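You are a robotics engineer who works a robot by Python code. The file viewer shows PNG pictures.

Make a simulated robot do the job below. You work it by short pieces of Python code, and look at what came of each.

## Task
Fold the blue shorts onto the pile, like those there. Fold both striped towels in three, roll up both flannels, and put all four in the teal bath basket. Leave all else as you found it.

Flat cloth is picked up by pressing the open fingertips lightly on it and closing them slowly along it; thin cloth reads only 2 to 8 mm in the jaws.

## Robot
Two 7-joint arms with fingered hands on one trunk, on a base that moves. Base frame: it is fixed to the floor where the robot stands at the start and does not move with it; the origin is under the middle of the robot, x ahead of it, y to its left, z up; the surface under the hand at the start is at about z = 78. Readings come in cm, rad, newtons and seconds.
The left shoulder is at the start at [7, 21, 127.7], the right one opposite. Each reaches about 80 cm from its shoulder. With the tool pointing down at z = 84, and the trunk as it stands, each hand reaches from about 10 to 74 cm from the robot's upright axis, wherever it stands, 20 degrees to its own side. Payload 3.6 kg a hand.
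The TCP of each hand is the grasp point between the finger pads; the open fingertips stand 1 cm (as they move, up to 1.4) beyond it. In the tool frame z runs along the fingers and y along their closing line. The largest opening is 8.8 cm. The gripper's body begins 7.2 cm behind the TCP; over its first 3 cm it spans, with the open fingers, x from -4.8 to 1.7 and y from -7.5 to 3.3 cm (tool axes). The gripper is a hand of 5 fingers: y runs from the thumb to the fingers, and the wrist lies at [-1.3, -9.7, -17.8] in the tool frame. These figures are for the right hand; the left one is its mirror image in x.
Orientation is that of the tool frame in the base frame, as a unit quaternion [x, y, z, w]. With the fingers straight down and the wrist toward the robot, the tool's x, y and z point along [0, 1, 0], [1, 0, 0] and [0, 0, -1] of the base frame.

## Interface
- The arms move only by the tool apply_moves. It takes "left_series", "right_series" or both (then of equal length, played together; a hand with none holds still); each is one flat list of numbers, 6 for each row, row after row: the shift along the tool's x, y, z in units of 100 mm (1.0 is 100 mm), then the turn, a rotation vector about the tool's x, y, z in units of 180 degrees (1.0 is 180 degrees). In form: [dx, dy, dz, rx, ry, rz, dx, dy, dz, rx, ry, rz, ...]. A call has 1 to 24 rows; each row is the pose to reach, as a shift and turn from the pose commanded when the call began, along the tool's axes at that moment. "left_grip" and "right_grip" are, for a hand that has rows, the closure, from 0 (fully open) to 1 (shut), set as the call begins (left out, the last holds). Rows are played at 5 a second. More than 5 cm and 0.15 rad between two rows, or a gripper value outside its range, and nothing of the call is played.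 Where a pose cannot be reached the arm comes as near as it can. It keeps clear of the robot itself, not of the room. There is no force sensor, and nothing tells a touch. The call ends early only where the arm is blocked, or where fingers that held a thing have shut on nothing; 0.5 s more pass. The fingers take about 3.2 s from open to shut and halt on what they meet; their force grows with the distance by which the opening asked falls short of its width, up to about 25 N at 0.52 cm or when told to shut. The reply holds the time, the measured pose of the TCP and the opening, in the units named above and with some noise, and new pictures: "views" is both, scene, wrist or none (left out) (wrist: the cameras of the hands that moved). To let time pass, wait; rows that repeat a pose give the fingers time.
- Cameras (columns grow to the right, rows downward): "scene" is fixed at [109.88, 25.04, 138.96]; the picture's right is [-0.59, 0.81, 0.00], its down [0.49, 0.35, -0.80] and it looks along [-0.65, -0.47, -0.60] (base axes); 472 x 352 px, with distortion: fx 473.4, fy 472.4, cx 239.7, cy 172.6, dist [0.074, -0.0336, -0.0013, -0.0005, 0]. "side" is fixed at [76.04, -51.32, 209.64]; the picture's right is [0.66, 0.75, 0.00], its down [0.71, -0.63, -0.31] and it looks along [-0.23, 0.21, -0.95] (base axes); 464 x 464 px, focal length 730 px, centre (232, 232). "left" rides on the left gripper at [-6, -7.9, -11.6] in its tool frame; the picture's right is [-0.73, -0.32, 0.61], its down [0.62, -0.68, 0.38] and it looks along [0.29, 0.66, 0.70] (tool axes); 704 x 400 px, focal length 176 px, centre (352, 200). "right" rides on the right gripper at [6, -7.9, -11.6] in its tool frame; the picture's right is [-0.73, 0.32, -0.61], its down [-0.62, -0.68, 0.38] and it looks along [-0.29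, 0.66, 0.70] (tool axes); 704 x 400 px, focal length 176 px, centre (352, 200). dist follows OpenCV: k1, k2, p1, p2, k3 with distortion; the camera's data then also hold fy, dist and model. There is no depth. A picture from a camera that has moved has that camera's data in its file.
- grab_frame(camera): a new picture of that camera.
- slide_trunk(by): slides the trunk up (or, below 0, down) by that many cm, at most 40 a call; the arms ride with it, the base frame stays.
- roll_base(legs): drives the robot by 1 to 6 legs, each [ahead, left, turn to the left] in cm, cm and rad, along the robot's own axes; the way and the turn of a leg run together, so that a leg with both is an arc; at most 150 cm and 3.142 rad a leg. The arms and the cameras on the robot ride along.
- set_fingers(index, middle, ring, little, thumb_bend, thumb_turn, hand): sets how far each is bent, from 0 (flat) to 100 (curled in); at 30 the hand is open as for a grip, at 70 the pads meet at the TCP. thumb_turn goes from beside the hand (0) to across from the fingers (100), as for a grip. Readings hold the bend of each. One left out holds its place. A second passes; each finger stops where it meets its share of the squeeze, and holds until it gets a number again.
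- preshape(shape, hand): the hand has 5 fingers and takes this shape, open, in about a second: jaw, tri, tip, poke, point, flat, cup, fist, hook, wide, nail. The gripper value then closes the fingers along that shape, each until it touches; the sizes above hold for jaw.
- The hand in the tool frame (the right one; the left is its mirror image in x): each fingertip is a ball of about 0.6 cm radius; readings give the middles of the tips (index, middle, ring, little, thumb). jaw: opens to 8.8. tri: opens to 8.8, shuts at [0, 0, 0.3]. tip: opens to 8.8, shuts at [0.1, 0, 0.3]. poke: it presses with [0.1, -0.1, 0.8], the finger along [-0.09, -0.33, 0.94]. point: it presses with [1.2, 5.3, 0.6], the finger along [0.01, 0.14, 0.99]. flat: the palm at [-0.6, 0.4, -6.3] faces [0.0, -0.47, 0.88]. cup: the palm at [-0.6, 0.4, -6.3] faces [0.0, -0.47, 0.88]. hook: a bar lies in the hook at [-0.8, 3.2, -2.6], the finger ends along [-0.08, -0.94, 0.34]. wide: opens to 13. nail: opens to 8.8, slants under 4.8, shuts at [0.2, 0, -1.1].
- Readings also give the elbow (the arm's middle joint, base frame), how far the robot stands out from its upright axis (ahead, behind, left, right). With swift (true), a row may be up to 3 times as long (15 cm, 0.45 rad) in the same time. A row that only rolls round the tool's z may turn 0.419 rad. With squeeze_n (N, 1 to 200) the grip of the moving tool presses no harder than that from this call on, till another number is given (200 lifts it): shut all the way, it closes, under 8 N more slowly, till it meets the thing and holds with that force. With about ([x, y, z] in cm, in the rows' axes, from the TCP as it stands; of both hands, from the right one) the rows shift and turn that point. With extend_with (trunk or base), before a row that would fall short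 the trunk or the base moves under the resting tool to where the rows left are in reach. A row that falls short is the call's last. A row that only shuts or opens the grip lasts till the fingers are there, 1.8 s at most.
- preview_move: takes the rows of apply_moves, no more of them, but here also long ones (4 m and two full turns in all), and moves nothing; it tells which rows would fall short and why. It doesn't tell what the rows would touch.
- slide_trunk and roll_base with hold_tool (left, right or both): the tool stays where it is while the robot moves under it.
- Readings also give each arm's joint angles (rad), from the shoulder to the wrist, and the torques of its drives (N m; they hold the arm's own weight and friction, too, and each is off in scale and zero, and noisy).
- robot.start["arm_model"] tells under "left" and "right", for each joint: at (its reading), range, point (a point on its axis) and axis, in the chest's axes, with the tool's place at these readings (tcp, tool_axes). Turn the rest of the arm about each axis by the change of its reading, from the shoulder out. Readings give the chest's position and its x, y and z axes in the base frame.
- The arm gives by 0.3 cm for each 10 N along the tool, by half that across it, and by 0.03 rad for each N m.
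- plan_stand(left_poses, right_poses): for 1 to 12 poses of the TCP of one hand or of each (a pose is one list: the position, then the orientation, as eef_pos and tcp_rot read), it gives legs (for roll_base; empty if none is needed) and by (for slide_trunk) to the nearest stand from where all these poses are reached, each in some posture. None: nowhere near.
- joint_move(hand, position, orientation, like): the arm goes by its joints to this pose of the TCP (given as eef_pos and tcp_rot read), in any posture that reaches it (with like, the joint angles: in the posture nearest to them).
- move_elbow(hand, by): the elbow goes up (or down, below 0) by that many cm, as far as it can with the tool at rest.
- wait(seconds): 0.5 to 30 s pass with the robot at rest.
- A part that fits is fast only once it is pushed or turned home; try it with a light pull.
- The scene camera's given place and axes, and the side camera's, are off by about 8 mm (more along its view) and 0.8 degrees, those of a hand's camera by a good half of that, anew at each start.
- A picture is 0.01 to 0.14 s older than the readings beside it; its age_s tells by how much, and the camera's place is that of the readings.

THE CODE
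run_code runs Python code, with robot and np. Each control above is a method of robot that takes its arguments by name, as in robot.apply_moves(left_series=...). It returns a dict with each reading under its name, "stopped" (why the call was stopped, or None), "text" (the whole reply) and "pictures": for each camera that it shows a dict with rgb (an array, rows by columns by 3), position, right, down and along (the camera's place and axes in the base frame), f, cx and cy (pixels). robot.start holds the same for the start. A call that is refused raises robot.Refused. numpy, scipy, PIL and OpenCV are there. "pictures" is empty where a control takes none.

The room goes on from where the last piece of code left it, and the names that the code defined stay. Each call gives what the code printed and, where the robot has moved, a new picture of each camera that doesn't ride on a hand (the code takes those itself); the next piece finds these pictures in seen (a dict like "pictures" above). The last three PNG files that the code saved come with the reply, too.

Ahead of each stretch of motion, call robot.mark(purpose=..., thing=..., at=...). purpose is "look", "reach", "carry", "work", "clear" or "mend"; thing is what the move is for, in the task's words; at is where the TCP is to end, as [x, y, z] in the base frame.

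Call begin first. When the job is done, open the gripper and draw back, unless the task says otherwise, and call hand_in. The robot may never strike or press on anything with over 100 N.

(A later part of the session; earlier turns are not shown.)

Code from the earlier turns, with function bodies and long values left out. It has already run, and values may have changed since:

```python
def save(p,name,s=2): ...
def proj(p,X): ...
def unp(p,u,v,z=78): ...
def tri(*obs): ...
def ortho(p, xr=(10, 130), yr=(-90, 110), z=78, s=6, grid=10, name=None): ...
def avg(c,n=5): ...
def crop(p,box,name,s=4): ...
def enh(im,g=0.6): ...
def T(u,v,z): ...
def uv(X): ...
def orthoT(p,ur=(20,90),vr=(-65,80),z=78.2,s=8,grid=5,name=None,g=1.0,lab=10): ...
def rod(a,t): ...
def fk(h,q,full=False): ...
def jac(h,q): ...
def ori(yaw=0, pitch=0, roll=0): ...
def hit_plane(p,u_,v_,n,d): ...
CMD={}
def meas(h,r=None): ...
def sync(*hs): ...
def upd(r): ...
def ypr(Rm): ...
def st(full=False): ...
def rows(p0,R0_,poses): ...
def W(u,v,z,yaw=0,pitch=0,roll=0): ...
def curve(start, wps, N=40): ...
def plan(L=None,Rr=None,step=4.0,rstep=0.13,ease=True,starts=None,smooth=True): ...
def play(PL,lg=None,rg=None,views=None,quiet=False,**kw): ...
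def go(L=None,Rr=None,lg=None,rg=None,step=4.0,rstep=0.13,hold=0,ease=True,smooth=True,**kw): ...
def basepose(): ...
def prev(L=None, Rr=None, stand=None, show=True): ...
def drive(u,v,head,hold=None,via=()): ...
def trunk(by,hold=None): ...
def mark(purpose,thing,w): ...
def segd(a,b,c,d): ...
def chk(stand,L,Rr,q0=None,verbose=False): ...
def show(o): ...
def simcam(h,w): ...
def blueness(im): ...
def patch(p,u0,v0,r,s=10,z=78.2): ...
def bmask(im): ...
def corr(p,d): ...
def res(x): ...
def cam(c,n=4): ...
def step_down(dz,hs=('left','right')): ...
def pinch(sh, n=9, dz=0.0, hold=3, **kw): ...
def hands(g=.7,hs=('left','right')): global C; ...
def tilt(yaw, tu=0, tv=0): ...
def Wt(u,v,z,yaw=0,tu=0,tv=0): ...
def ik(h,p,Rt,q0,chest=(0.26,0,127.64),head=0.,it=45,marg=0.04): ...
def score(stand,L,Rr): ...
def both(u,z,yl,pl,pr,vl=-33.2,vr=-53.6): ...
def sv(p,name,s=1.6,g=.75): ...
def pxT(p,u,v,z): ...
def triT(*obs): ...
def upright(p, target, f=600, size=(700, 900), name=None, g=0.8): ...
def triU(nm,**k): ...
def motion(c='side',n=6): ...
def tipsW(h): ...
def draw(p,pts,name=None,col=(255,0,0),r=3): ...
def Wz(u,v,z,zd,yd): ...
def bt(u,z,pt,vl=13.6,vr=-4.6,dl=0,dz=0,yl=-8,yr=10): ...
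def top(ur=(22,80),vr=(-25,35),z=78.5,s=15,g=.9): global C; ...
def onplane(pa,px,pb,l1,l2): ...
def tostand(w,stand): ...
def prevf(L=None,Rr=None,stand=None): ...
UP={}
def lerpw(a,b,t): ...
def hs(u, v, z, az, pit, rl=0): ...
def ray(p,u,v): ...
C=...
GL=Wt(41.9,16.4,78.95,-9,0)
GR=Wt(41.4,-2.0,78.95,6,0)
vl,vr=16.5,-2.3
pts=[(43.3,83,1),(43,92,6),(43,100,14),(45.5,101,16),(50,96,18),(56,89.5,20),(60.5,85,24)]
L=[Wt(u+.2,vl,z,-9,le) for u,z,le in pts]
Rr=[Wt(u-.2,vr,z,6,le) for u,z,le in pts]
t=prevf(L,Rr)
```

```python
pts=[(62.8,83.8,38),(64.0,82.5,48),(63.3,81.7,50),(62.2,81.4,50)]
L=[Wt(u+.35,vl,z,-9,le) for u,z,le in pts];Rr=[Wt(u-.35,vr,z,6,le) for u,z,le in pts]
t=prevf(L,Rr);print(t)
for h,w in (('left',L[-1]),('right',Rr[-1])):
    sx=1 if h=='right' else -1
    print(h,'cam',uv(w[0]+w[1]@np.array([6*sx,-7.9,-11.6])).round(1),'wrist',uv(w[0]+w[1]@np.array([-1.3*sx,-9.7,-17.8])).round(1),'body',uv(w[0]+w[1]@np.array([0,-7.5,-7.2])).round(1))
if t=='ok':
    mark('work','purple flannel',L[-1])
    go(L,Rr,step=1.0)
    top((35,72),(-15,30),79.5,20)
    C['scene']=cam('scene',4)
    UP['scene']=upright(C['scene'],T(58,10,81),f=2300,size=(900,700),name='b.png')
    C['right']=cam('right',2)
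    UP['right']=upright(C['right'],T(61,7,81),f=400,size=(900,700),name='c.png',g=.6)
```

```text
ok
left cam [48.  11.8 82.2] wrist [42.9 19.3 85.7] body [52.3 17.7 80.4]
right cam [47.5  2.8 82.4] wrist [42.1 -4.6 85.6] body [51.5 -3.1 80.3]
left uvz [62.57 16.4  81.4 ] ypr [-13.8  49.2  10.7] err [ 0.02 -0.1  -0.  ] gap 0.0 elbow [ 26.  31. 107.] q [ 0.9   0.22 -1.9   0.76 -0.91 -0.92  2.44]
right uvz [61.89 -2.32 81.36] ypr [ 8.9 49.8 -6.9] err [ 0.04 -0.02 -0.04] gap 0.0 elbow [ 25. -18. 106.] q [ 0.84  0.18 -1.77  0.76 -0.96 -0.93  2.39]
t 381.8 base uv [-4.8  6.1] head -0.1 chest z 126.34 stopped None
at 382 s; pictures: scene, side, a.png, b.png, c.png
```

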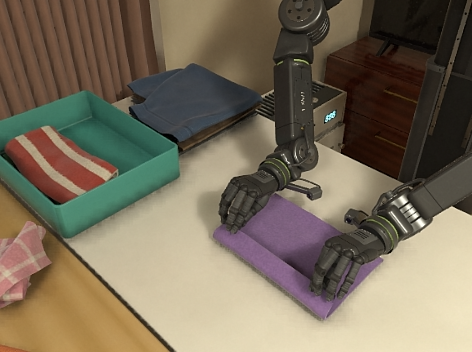

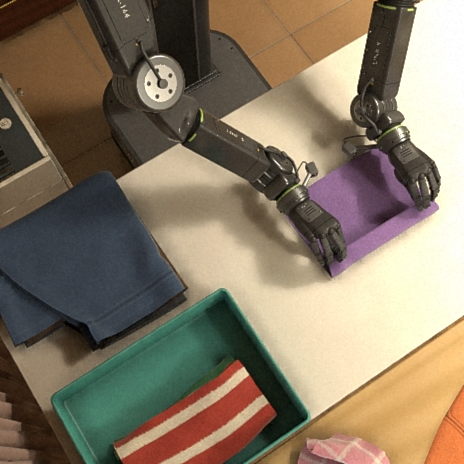

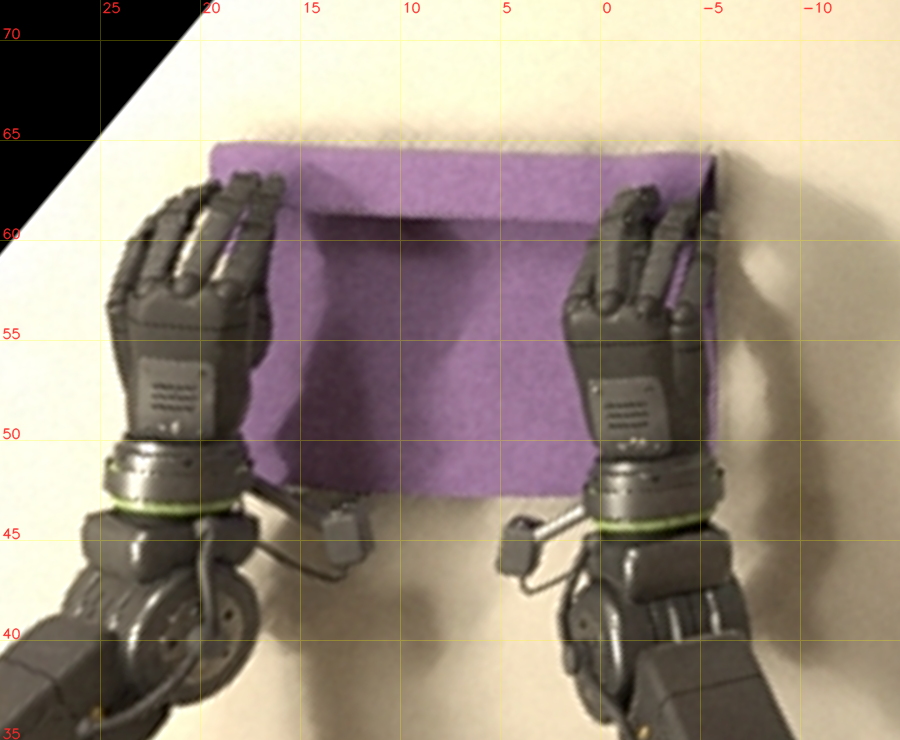

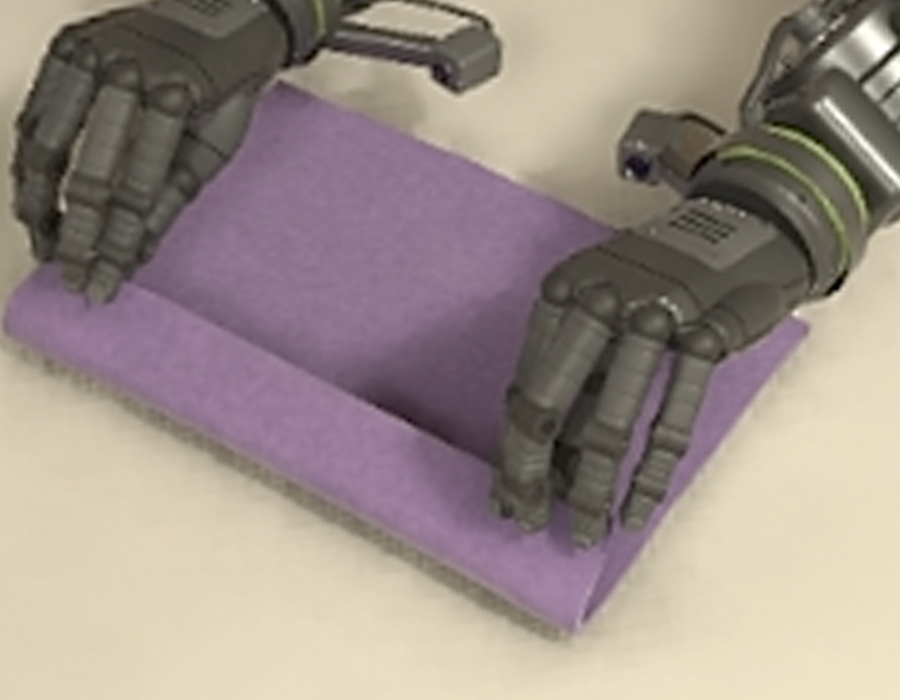

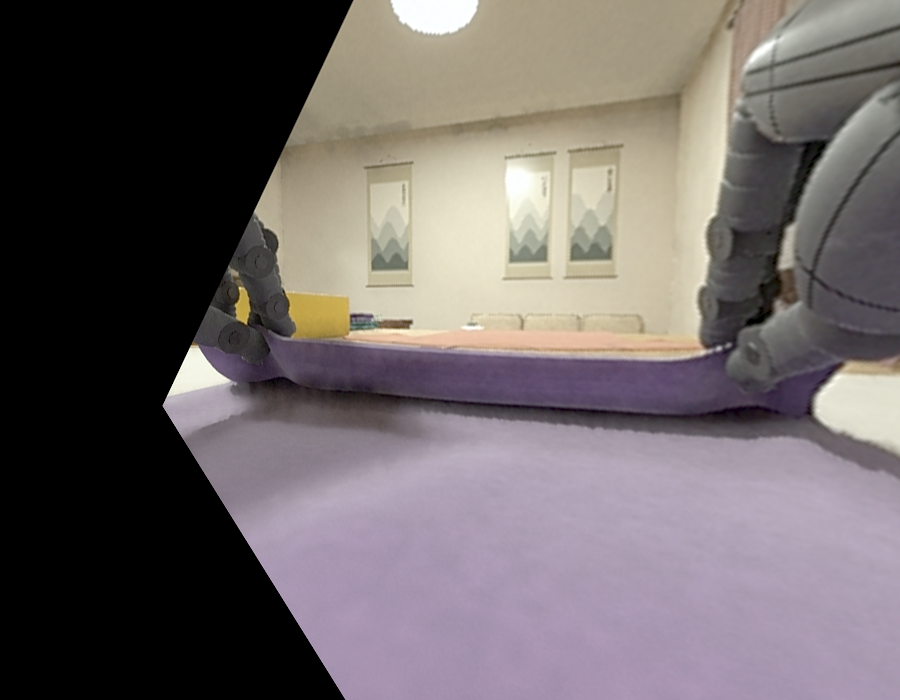

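```python
pa=[(61.6,81.2,49),(60.9,81.5,48)]
pb=[(59.0,82.2,46),(58,84,41),(58.5,86,34)]
mk=lambda pts:([Wt(u+.35,vl,z,-9,le) for u,z,le in pts],[Wt(u-.35,vr,z,6,le) for u,z,le in pts])
La,Ra=mk(pa);Lb,Rb=mk(pb)
t=prevf(La+Lb,Ra+Rb);print(t)
if t=='ok':
    mark('work','purple flannel',Lb[-1])
    P0=plan(La[:1],Ra[:1],step=0.7,ease=False)
    play(P0,quiet=True)
    Pa=plan(La[1:],Ra[1:],step=0.2,ease=False)
    Pb=plan(Lb,Rb,step=1.2,starts={'left':La[-1],'right':Ra[-1]})
    play({h:Pa[h]+Pb[h] for h in Pa},0.72,0.72)
    top((35,72),(-15,30),79.5,20)
    C['scene']=cam('scene',6)
    UP['scene']=upright(C['scene'],T(60,12,80),f=3000,size=(900,700),name='b.png')
    C['right']=cam('right',2)
    UP['right']=upright(C['right'],T(61,7,81),f=400,size=(900,700),name='c.png',g=.6)
```

```text
ok
left uvz [58.77 16.38 86.01] ypr [-10.8  33.5   5.7] err [-0.08 -0.12  0.01] gap 2.63 elbow [ 27.  39. 112.] q [ 1.08  0.49 -1.86  1.39 -0.4  -0.9   1.95]
right uvz [58.1  -2.33 86.01] ypr [ 7.2 33.8 -4.1] err [-0.05 -0.03  0.01] gap 2.45 elbow [ 26. -26. 110.] q [ 0.97  0.46 -1.7   1.39 -0.42 -0.94  1.84]
t 385.3 base uv [-4.8  6.1] head -0.1 chest z 126.26 stopped None
at 385 s; pictures: scene, side, a.png, b.png, c.png
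```

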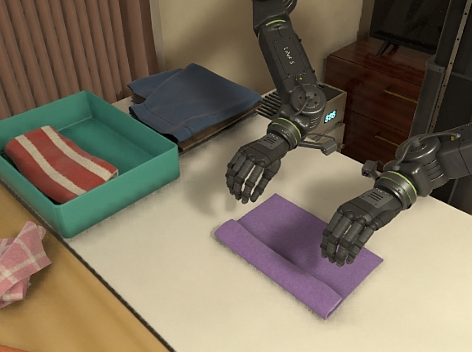

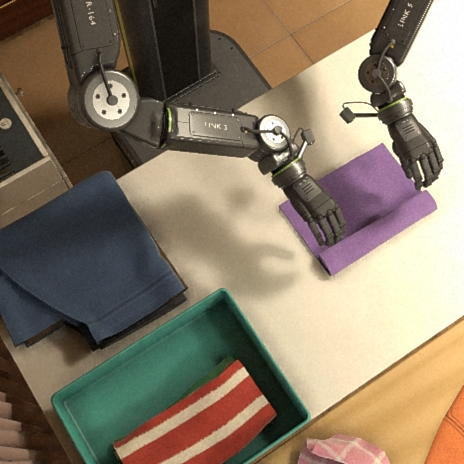

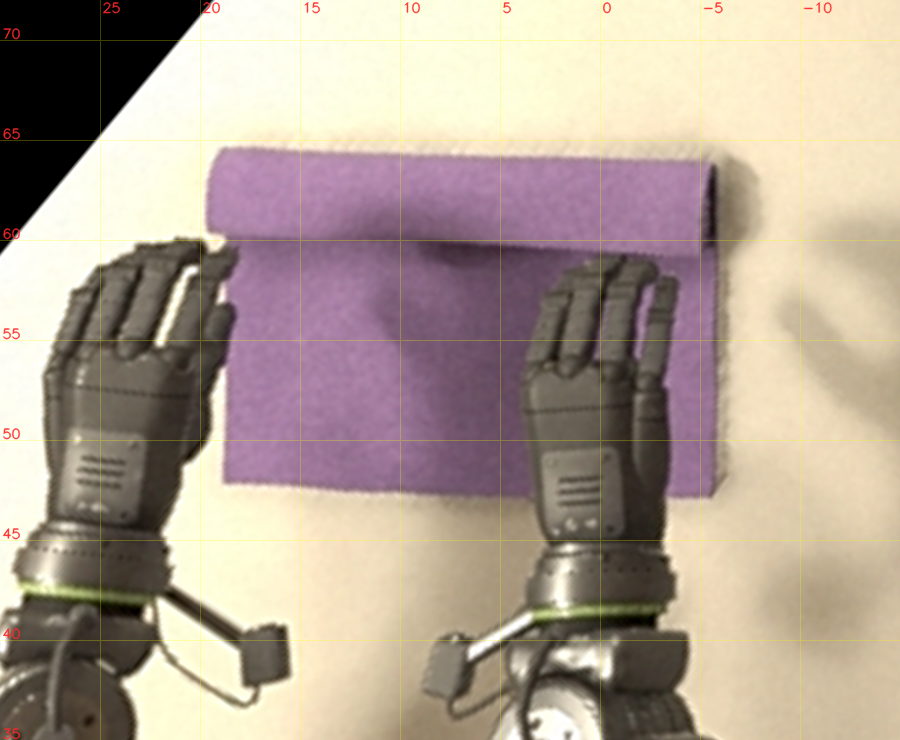

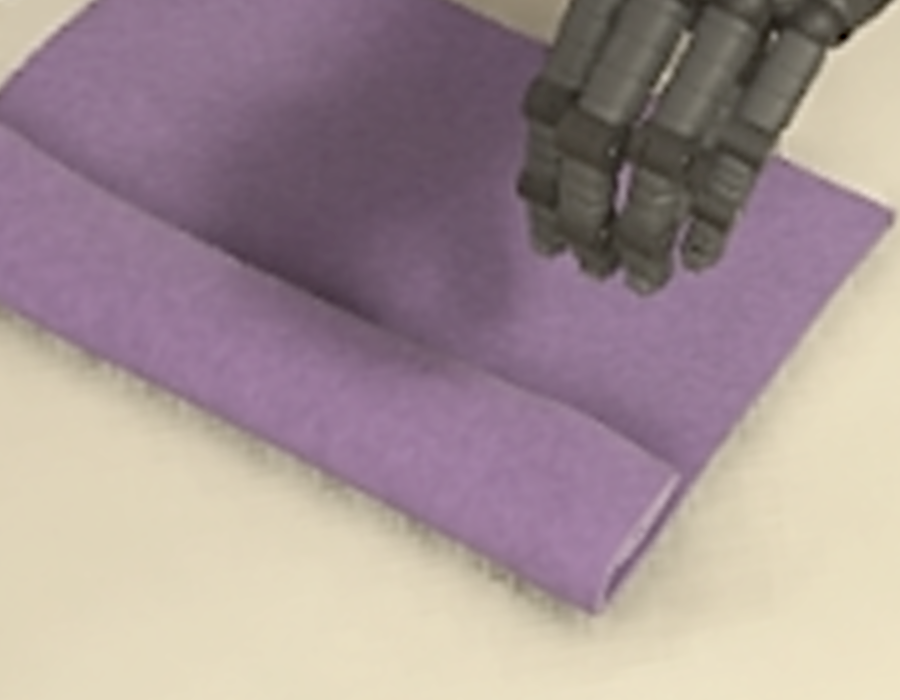

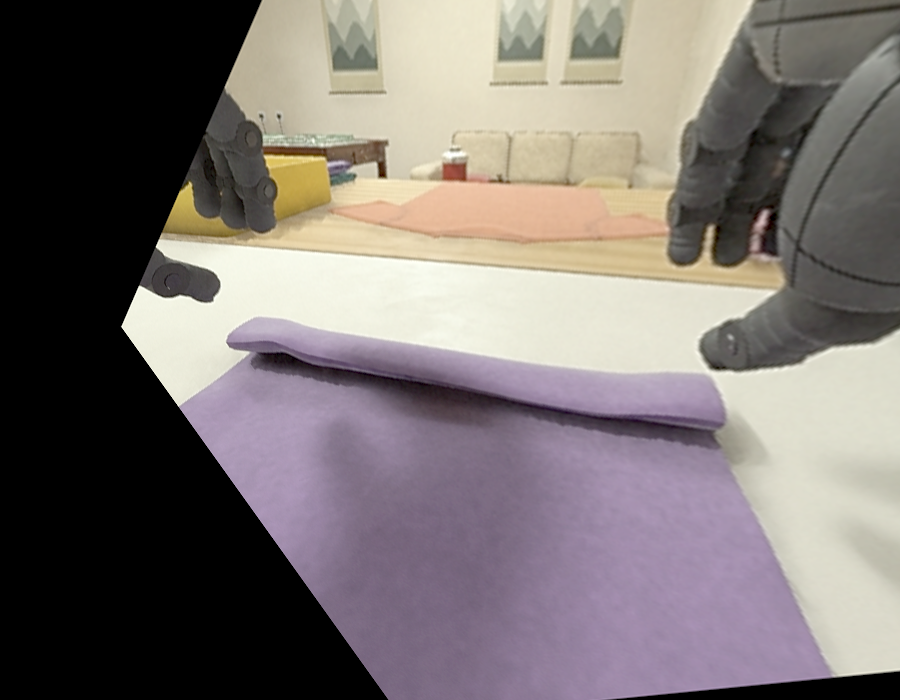

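```python
triU('left top',right=(258,319),scene=(612,550))
triU('left apex',right=(229,340),scene=(678,472))
triU('right apex',right=(722,422),side=(0,0)) if False else None
mark('work','purple flannel',CMD['left'])
try:
    upd(robot.preshape(shape='flat',hand='both'))
except robot.Refused as e:
    print(e)
    upd(robot.preshape(shape='flat',hand='left'));upd(robot.preshape(shape='flat',hand='right'))
st(True)
C={c:cam(c,3) for c in ('left','right','scene','side')}
UP['scene']=upright(C['scene'],T(55,7,88),f=1700,size=(1000,750),name='a.png')
UP['side']=upright(C['side'],T(55,7,88),f=2600,size=(1000,750),name='b.png')
sv(C['right'],'c.png')
```

```text
left top [63.4 19.3 80.2] [0.32 0.32]
left apex [60.6 19.3 80.2] [0.09 0.09]
no such shape or hand
left uvz [58.77 16.37 85.99] ypr [-10.6  33.5   5.7] err [-0.08 -0.13 -0.01] gap 0.0 elbow [ 27.  39. 112.] q [ 1.08  0.49 -1.86  1.39 -0.4  -0.9   1.95]
   bend [0.0, 0.0, 1.0, 1.0, 70.0, 0.0] tips [[-1.03, 8.13, -2.14], [0.89, 8.88, -1.67], [2.68, 8.2, -2.02], [4.61, 6.27, -3.12], [-3.41, 4.7, -3.93]] tau [13.5, 0.49, 5.31, 1.14, -0.56, -0.36, 0.12]
right uvz [58.1  -2.33 85.99] ypr [ 7.2 33.8 -4.1] err [-0.05 -0.03 -0.01] gap 8.06 elbow [ 26. -26. 110.] q [ 0.97  0.46 -1.7   1.39 -0.42 -0.94  1.84]
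   bend [3.0, 3.0, 4.0, 12.0, 34.0, 11.0] tips [[0.93, 7.81, -1.68], [-0.96, 8.66, -1.16], [-2.69, 7.85, -1.72], [-4.54, 5.85, -2.49], [3.78, 4.54, -3.87]] tau [12.95, 1.27, 5.37, 2.44, -0.57, -0.36, -0.02]
t 387.1 base uv [-4.8  6.1] head -0.1 chest z 126.26 stopped None
at 387 s; pictures: scene, side, a.png, b.png, c.png
```

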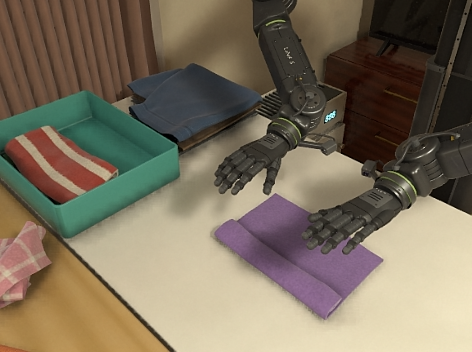

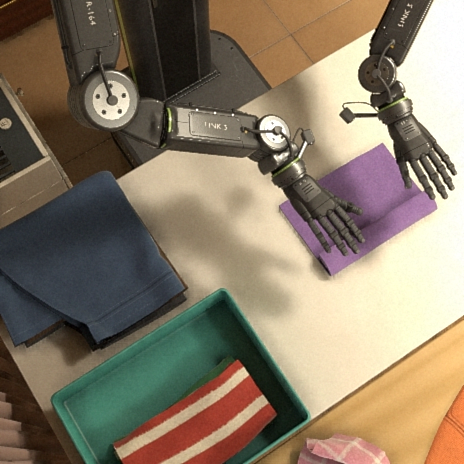

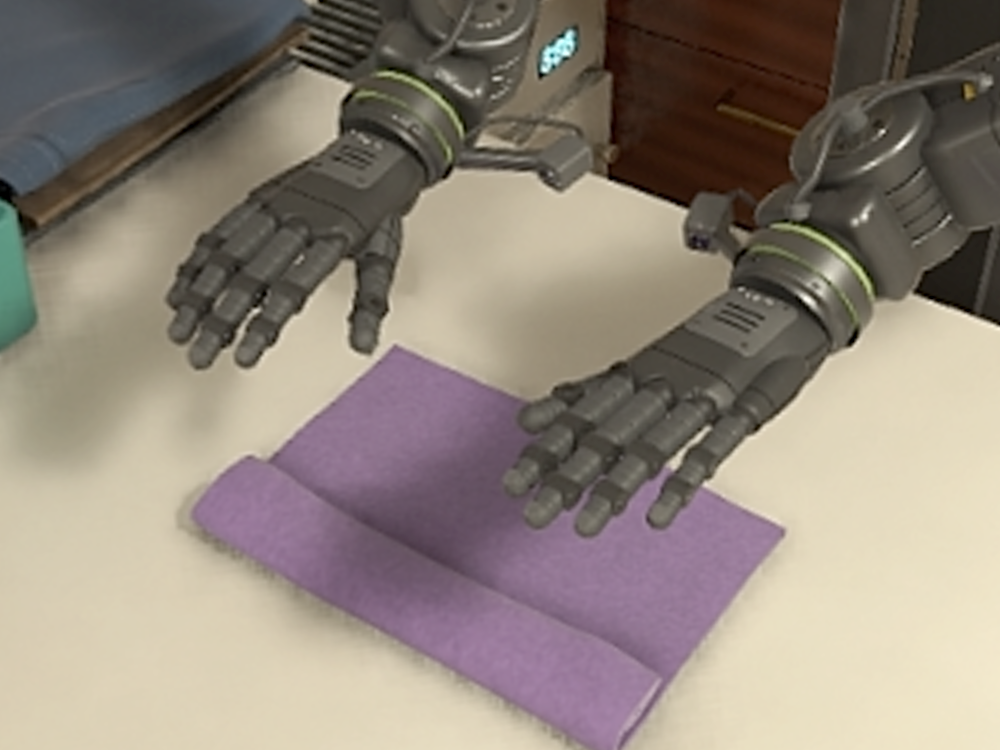

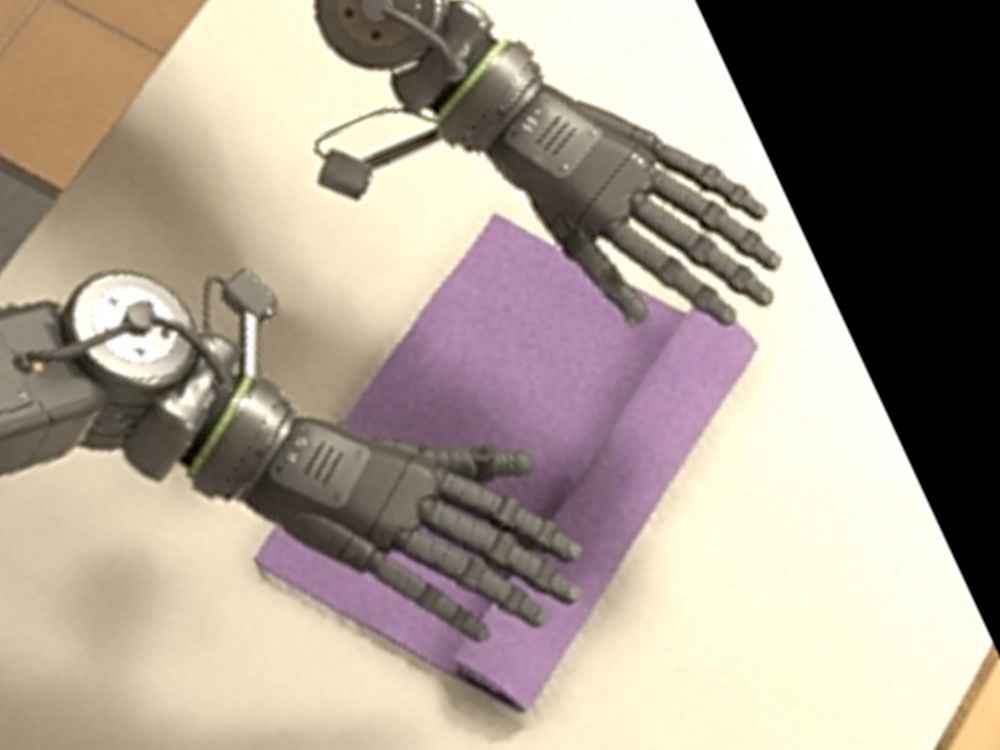

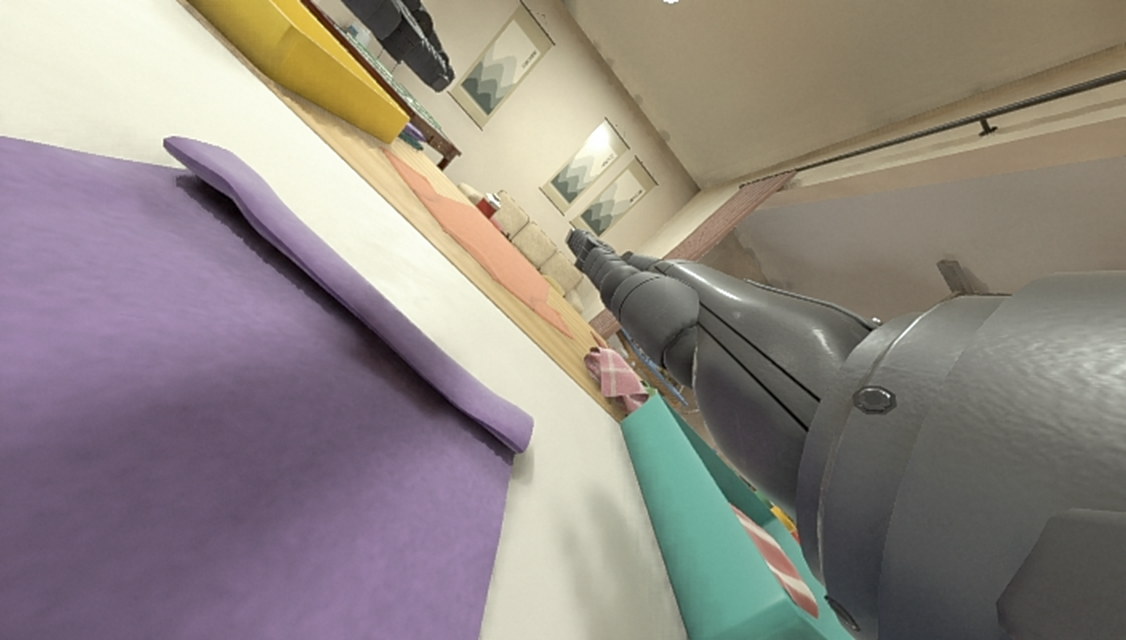

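```python
def FH(h,u,v,z,yaw,pitch=3):
    # flat hand: pose by the centre of the middle fingertip; pitch = tips lower by that many degrees
    Rm=ori(yaw,28-pitch);sx=1 if h=='right' else -1
    return (T(u,v,z)-Rm@np.array([-0.9*sx,8.88,-1.67]),Rm)
def FF(pts,vc,sk=0.25,half=8.0,yaw=7):
    return [FH('left',u+sk,vc+half,z,-yaw-1.5,p) for u,z,p in pts],[FH('right',u-sk,vc-half,z,yaw-1.5,p) for u,z,p in pts]
vc=6.7
L,Rr=FF([(68,86,0),(69,82.3,3),(68.6,80.6,3)],vc)
L2,R2=FF([(62,80.6,3),(55,80.7,3),(48,80.9,3),(44,80.9,3)],vc)
print(prevf(L,Rr),prevf(L+L2,Rr+R2))
print(uv(L[-1][0]),uv(L[-1][0]+L[-1][1]@np.array([-6,-7.9,-11.6])),uv(Rr[-1][0]+Rr[-1][1]@np.array([6,-7.9,-11.6])))
```

```text
ok ok
[61.45537905 14.89513799 75.33361583] [48.63881212 10.74394998 82.50810189] [48.37355451  3.70840023 82.50810189]
at 387 s; pictures: scene, side
```

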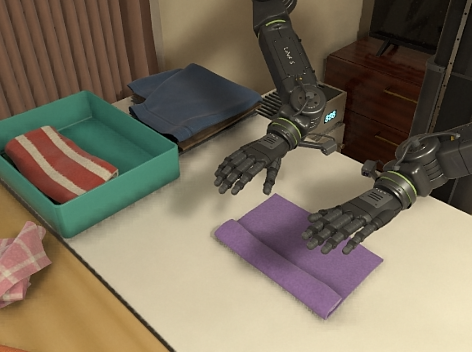

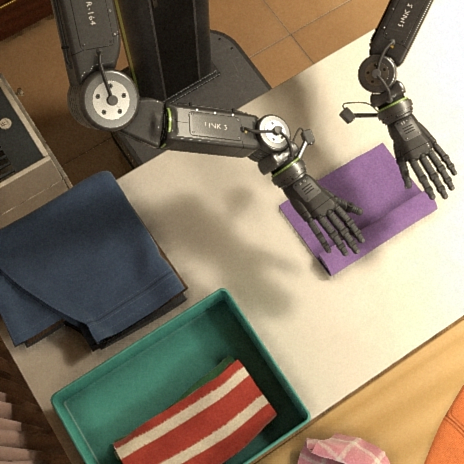

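```python
L,Rr=FF([(68,86,0),(68.8,83,3),(68.8,81.5,3)],vc)
mark('work','purple flannel',L[-1])
go(L,Rr,step=2.0)
C={c:cam(c,3) for c in ('left','right','scene')}
UP['scene']=upright(C['scene'],T(58,8,81),f=2000,size=(1000,750),name='a.png')
UP['right']=upright(C['right'],T(62,3,81),f=330,size=(1100,600),name='b.png',g=.6)
UP['left']=upright(C['left'],T(62,11,81),f=330,size=(1100,600),name='c.png',g=.6)
print([uv(x).round(1) for x in tipsW('left')],[uv(x).round(1) for x in tipsW('right')])
```

```text
left uvz [61.63 14.75 76.18] ypr [-8.4 25.  -0.3] err [-0.03 -0.14 -0.05] gap 0.0 elbow [ 27.  30. 108.] q [ 0.94  0.2  -1.82  0.73 -0.48 -0.49  2.16]
right uvz [61.15 -1.12 76.18] ypr [ 5.7 25.1  0. ] err [-0.01 -0.01 -0.05] gap 0.0 elbow [ 26. -17. 106.] q [ 0.87  0.16 -1.66  0.73 -0.47 -0.54  2.  ]
t 389.0 base uv [-4.8  6.1] head -0.1 chest z 126.25 stopped None
[array([67.9, 12.8, 81.6]), array([69. , 14.6, 81.4]), array([68.5, 16.5, 81.5]), array([66.6, 18.7, 81.6]), array([63.7, 11. , 81.7])] [array([67.4,  0.4, 81.2]), array([68.6, -1.4, 81.4]), array([68. , -3.2, 81.4]), array([66.1, -5.3, 81.5]), array([63.5,  2.6, 81.8])]
at 389 s; pictures: scene, side, a.png, b.png, c.png
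```

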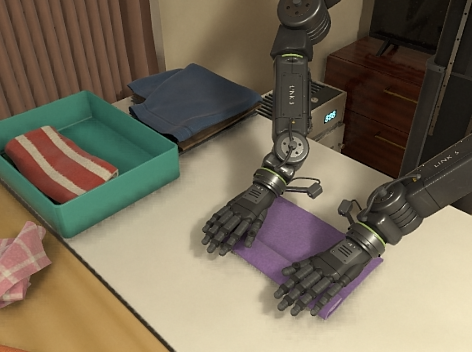

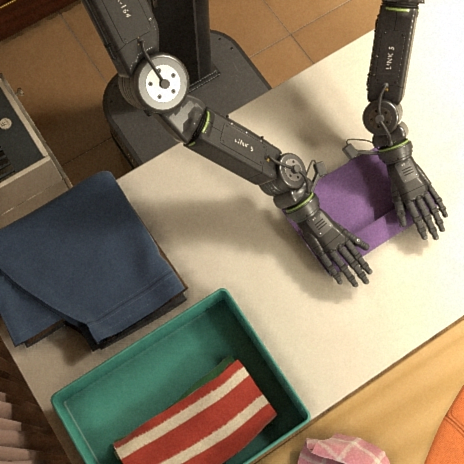

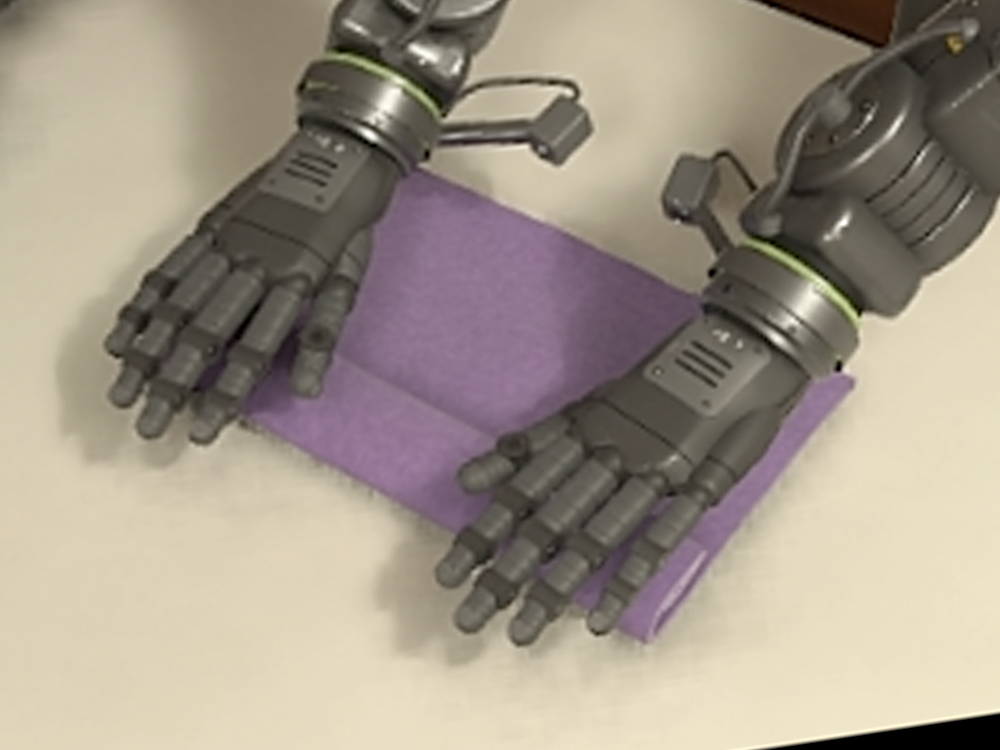

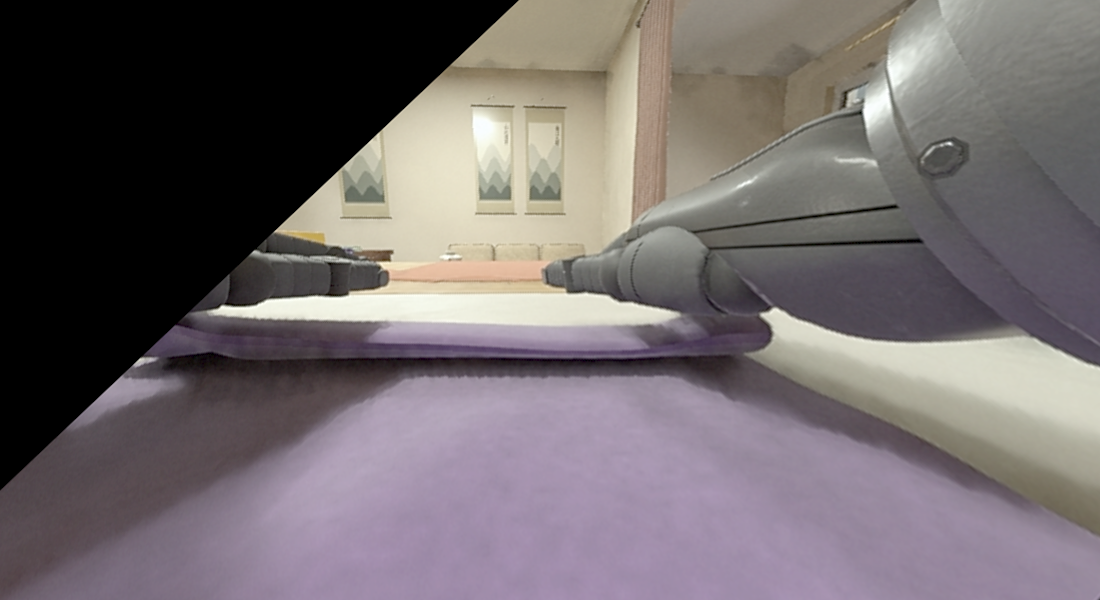

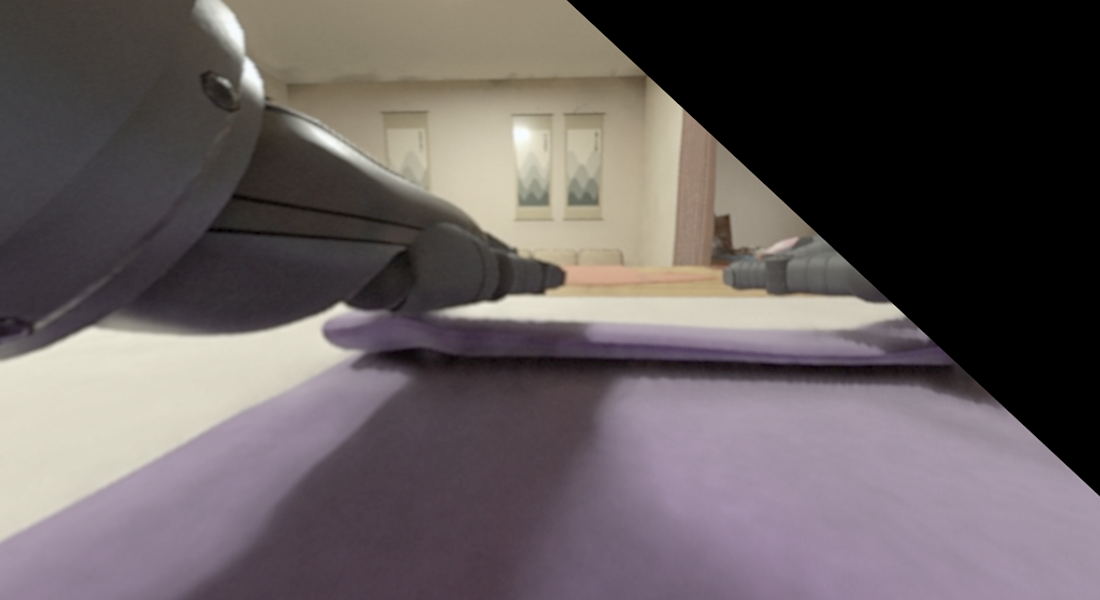

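```python
def lookroll(uc=58,cams=True):
    global C
    C={c:cam(c,2) for c in ('right','scene','side')}
    UP['scene']=upright(C['scene'],T(uc,12,80),f=2600,size=(1000,750),name='a.png')
    orthoT(C['side'],(35,70),(-12,26),z=79.3,s=20,name='b.png',g=.8)
    UP['right']=upright(C['right'],T(uc+3,3,80),f=330,size=(1100,600),name='c.png',g=.6)
L,Rr=FF([(68.8,80.6,3)],vc)
L2,R2=FF([(62.8,80.65,3)],vc)
go(L,Rr,step=0.5,quiet=True,ease=False)
go(L2,R2,step=0.9)
lookroll(58)
```

```text
left uvz [55.67 14.8  75.41] ypr [-8.4 25.  -0.2] err [ 0.01 -0.09  0.03] gap 0.0 elbow [ 25.  35. 107.] q [ 0.9   0.35 -1.85  1.08 -0.47 -0.71  2.1 ]
right uvz [55.22 -1.2  75.42] ypr [ 5.6 25.2  0.1] err [ 0.07 -0.09  0.04] gap 0.0 elbow [ 24. -22. 106.] q [ 0.82  0.31 -1.7   1.07 -0.46 -0.76  1.98]
t 392.0 base uv [-4.8  6.1] head -0.1 chest z 126.31 stopped None
at 392 s; pictures: scene, side, a.png, b.png, c.png
```

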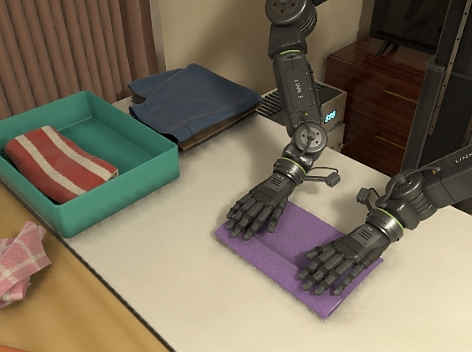

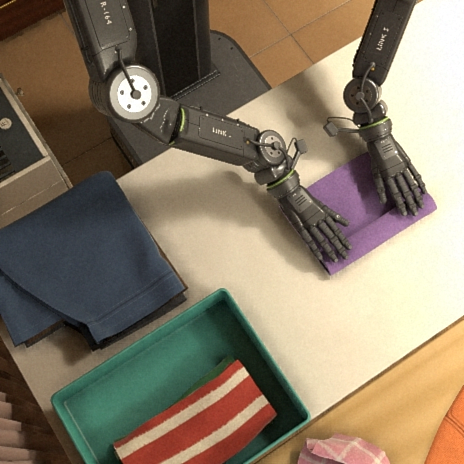

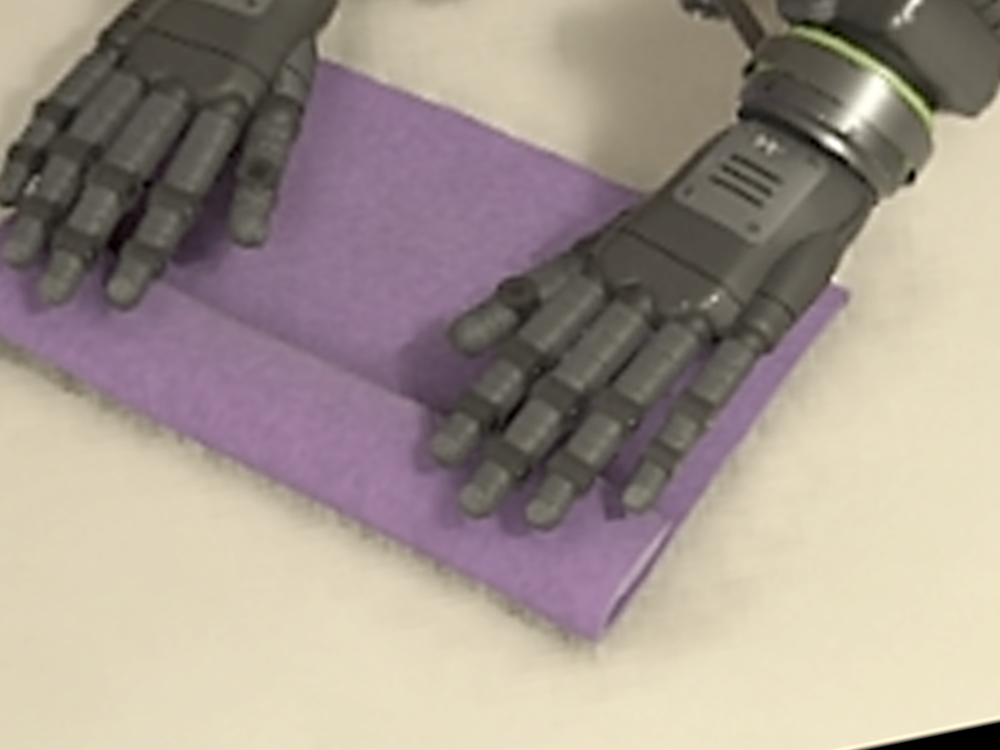

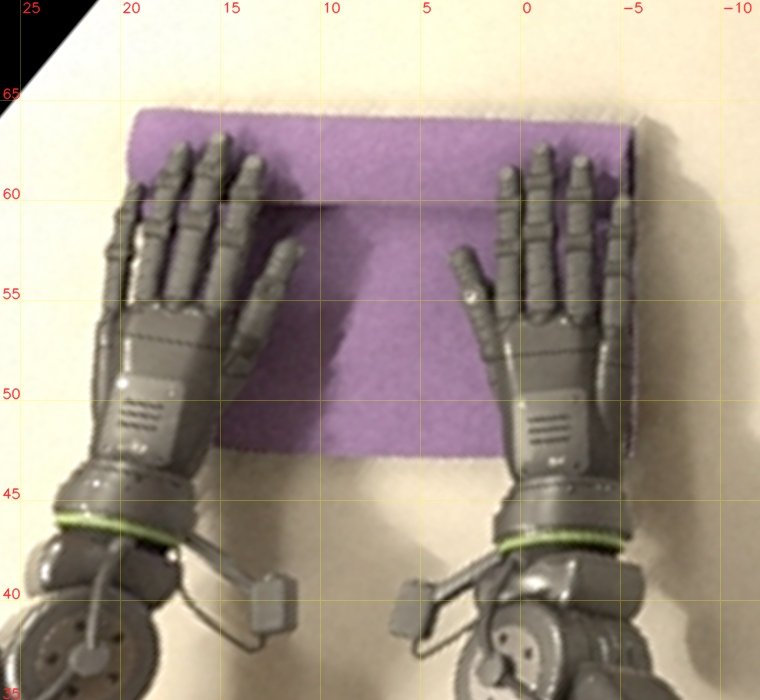

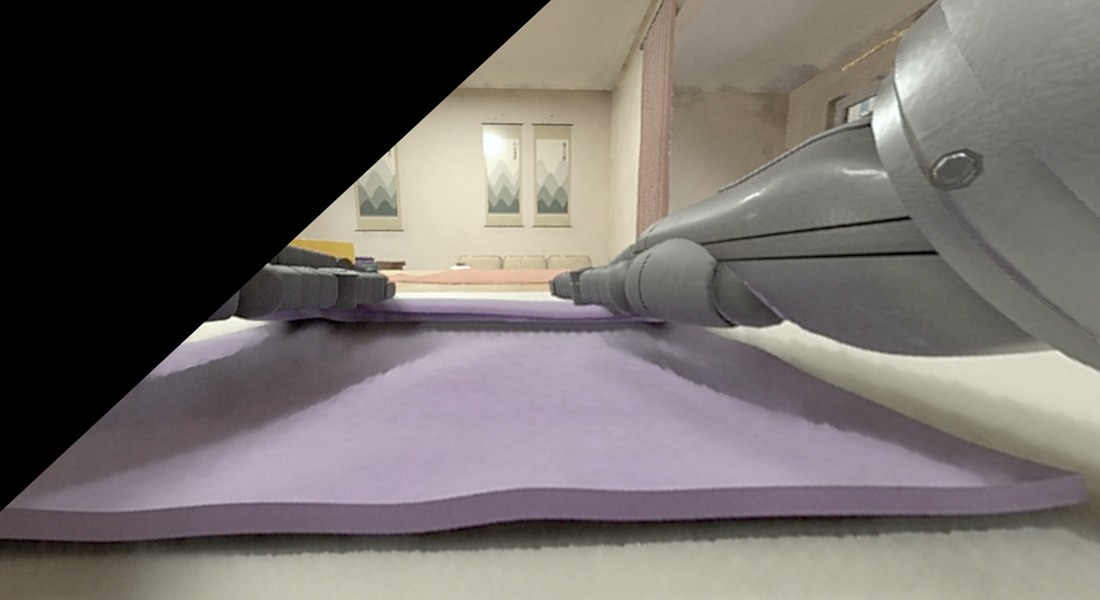

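```python
L=[Wt(57,15.0,80,-8.5,22),Wt(63,15.2,84.5,-8.5,12)];Rr=[Wt(56.5,-1.4,80,5.5,22),Wt(62.4,-1.7,84.5,5.5,12)]
t=prevf(L,Rr);print(t)
mark('mend','purple flannel',L[-1])
go(L,Rr,step=2.2,quiet=True)
upd(robot.preshape(shape='hook',hand='left'));upd(robot.preshape(shape='hook',hand='right'))
st(True)
C={c:cam(c,3) for c in ('left','right','scene','side')}
UP['scene']=upright(C['scene'],T(62,7,84),f=2000,size=(1000,750),name='a.png')
orthoT(C['side'],(35,70),(-12,26),z=79.3,s=20,name='b.png',g=.8)
UP['right']=upright(C['right'],T(62,5,82),f=330,size=(1100,700),name='c.png',g=.6)
```

```text
ok
left uvz [63.03 15.12 84.49] ypr [-8.8 12.1  1.7] err [ 0.03 -0.08 -0.01] gap 4.0 elbow [ 31.  34. 116.] q [ 1.24  0.3  -1.95  1.03  0.42 -0.56  1.49]
   bend [59.0, 53.0, 57.0, 68.0, 74.0, 13.0] tips [[-0.71, 2.78, -1.31], [0.82, 3.14, -0.95], [2.36, 2.65, -1.31], [3.89, 1.74, -2.48], [-4.14, 4.09, -3.51]] tau [15.82, -0.35, 4.83, -0.41, -0.36, 0.0, 0.14]
right uvz [62.41 -1.73 84.55] ypr [ 5.8 12.  -1.1] err [ 0.01 -0.03  0.05] gap 4.0 elbow [ 29. -21. 113.] q [ 1.14  0.3  -1.73  1.05  0.36 -0.68  1.38]
   bend [56.0, 48.0, 55.0, 62.0, 72.0, 18.0] tips [[0.75, 2.91, -1.2], [-0.9, 3.44, -0.71], [-2.37, 2.81, -1.19], [-3.89, 2.2, -2.36], [4.06, 4.19, -3.5]] tau [15.2, 0.28, 4.69, 1.35, -0.37, 0.02, -0.04]
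t 395.6 base uv [-4.8  6.1] head -0.1 chest z 126.39 stopped None
at 396 s; pictures: scene, side, a.png, b.png, c.png
```

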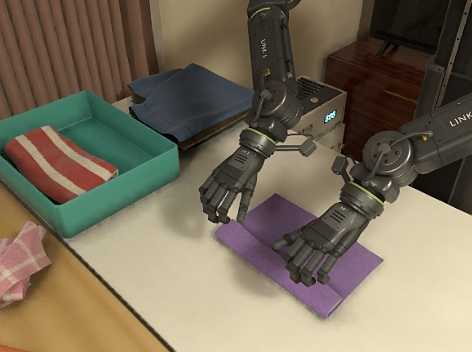

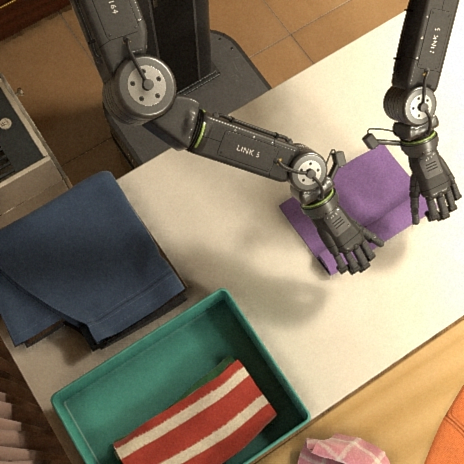

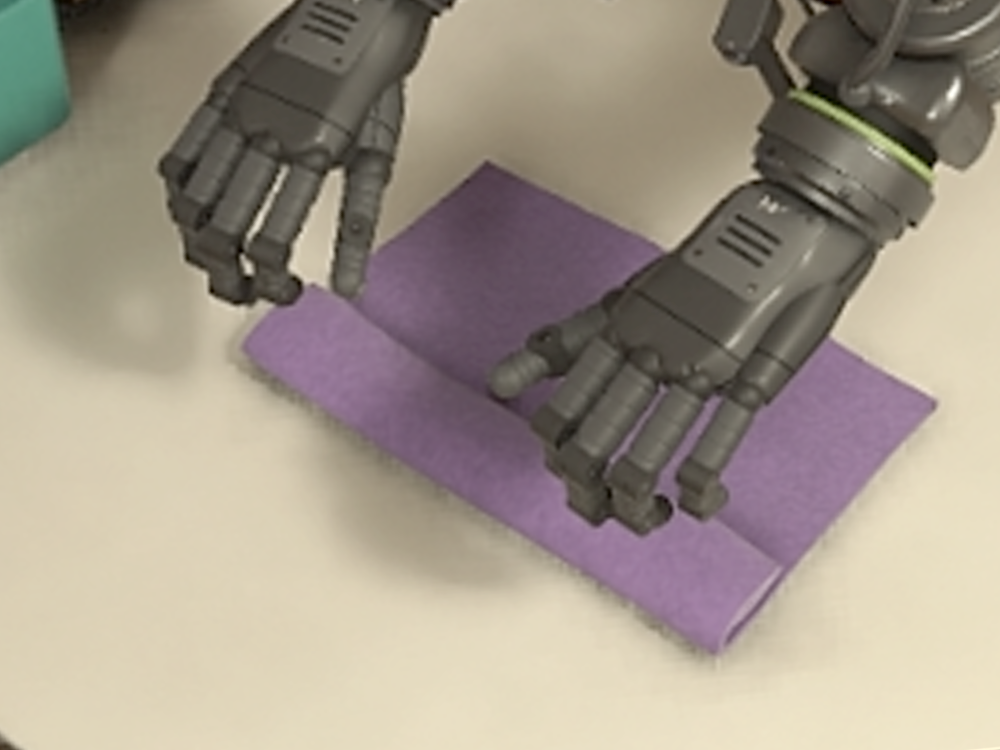

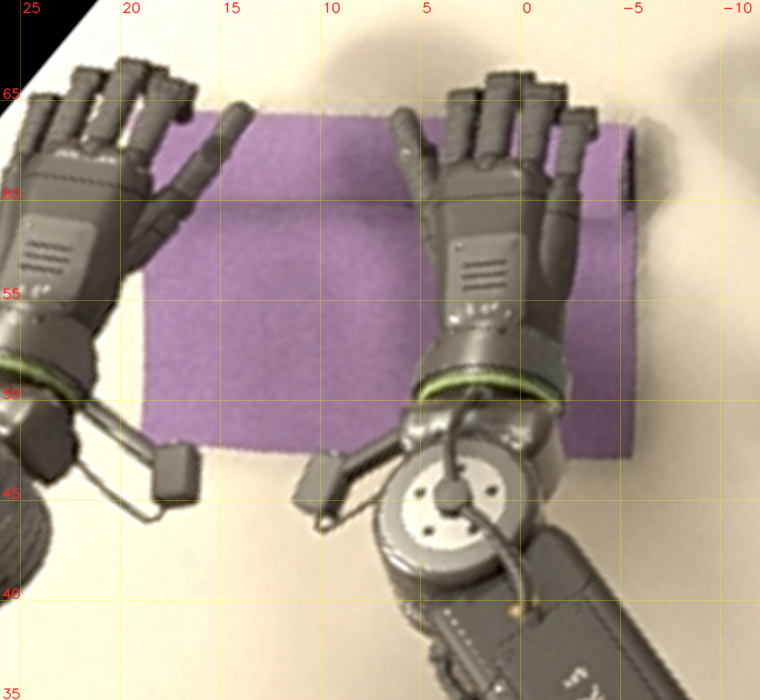

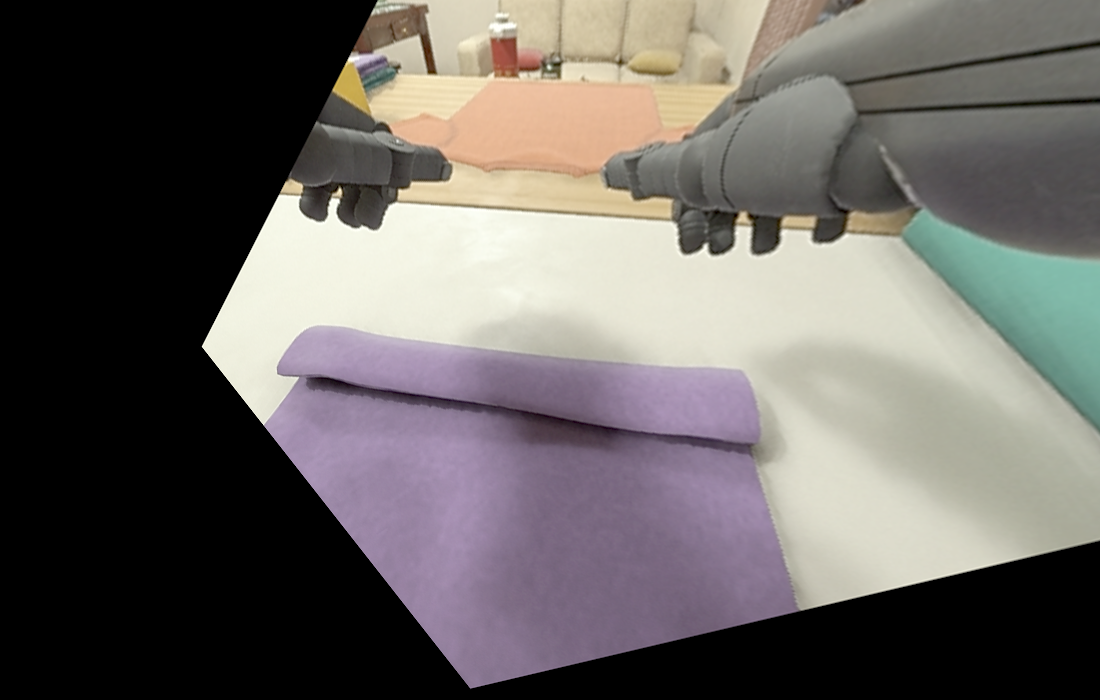

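```python
def HK(h,u,v,z,yaw,lean):
    Rm=tilt(yaw,lean);sx=1 if h=='right' else -1
    return (T(u,v,z)-Rm@np.array([-0.82*sx,3.14,-0.95]),Rm)
def HH(pts,uL,uR,vL,vR,yaw=6,rot=-1.5):
    return [HK('left',uL+d,vL,z,-yaw+rot,le) for d,z,le in pts],[HK('right',uR+d,vR,z,yaw+rot,le) for d,z,le in pts]
uL,uR,vL,vR=64.45,63.9,15.0,-1.6
p1_=[(2.0,82,14),(1.8,78.85,14)]
p2_=[(0.1,78.85,14),(-0.5,79.9,14),(-1.2,81.3,16)]
p3_=[(-2.5,82.4,20),(-4.5,82.7,24),(-7,82.3,26),(-8.3,82.8,26)]
L,Rr=HH(p1_+p2_+p3_,uL,uR,vL,vR)
t=prevf(L,Rr);print(t)
if t=='ok':
    mark('work','purple flannel',L[-1])
    Pa=plan(L[:2],Rr[:2],step=1.8)
    Pb=plan(L[2:5],Rr[2:5],step=0.6,starts={'left':L[1],'right':Rr[1]},ease=False)
    play({h:Pa[h]+Pb[h] for h in Pa})
    print([uv(x).round(1) for x in tipsW('left')],[uv(x).round(1) for x in tipsW('right')])
    lookroll(60)
```

```text
ok
left uvz [60.43 14.48 79.51] ypr [-7.9 15.9  2. ] err [ 0.02 -0.12  0.01] gap 4.0 elbow [ 29.  33. 112.] q [ 1.09  0.28 -1.9   1.    0.07 -0.61  1.73]
right uvz [59.89 -0.99 79.56] ypr [ 4.8 16.  -1.4] err [-0.    0.04  0.05] gap 4.0 elbow [ 28. -20. 110.] q [ 1.    0.26 -1.71  1.01  0.04 -0.69  1.61]
t 399.0 base uv [-4.8  6.1] head -0.1 chest z 126.39 stopped None
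[array([62.6, 13.4, 81.5]), array([63.3, 14.9, 81.3]), array([62.9, 16.5, 81.6]), array([61.9, 18.1, 82.5]), array([62.8,  9.8, 83.9])] [array([62.1, -0.1, 81.6]), array([62.7, -1.6, 81.3]), array([62.3, -3.1, 81.6]), array([61.3, -4.7, 82.5]), array([62.5,  3.4, 83.9])]
at 399 s; pictures: scene, side, a.png, b.png, c.png
```

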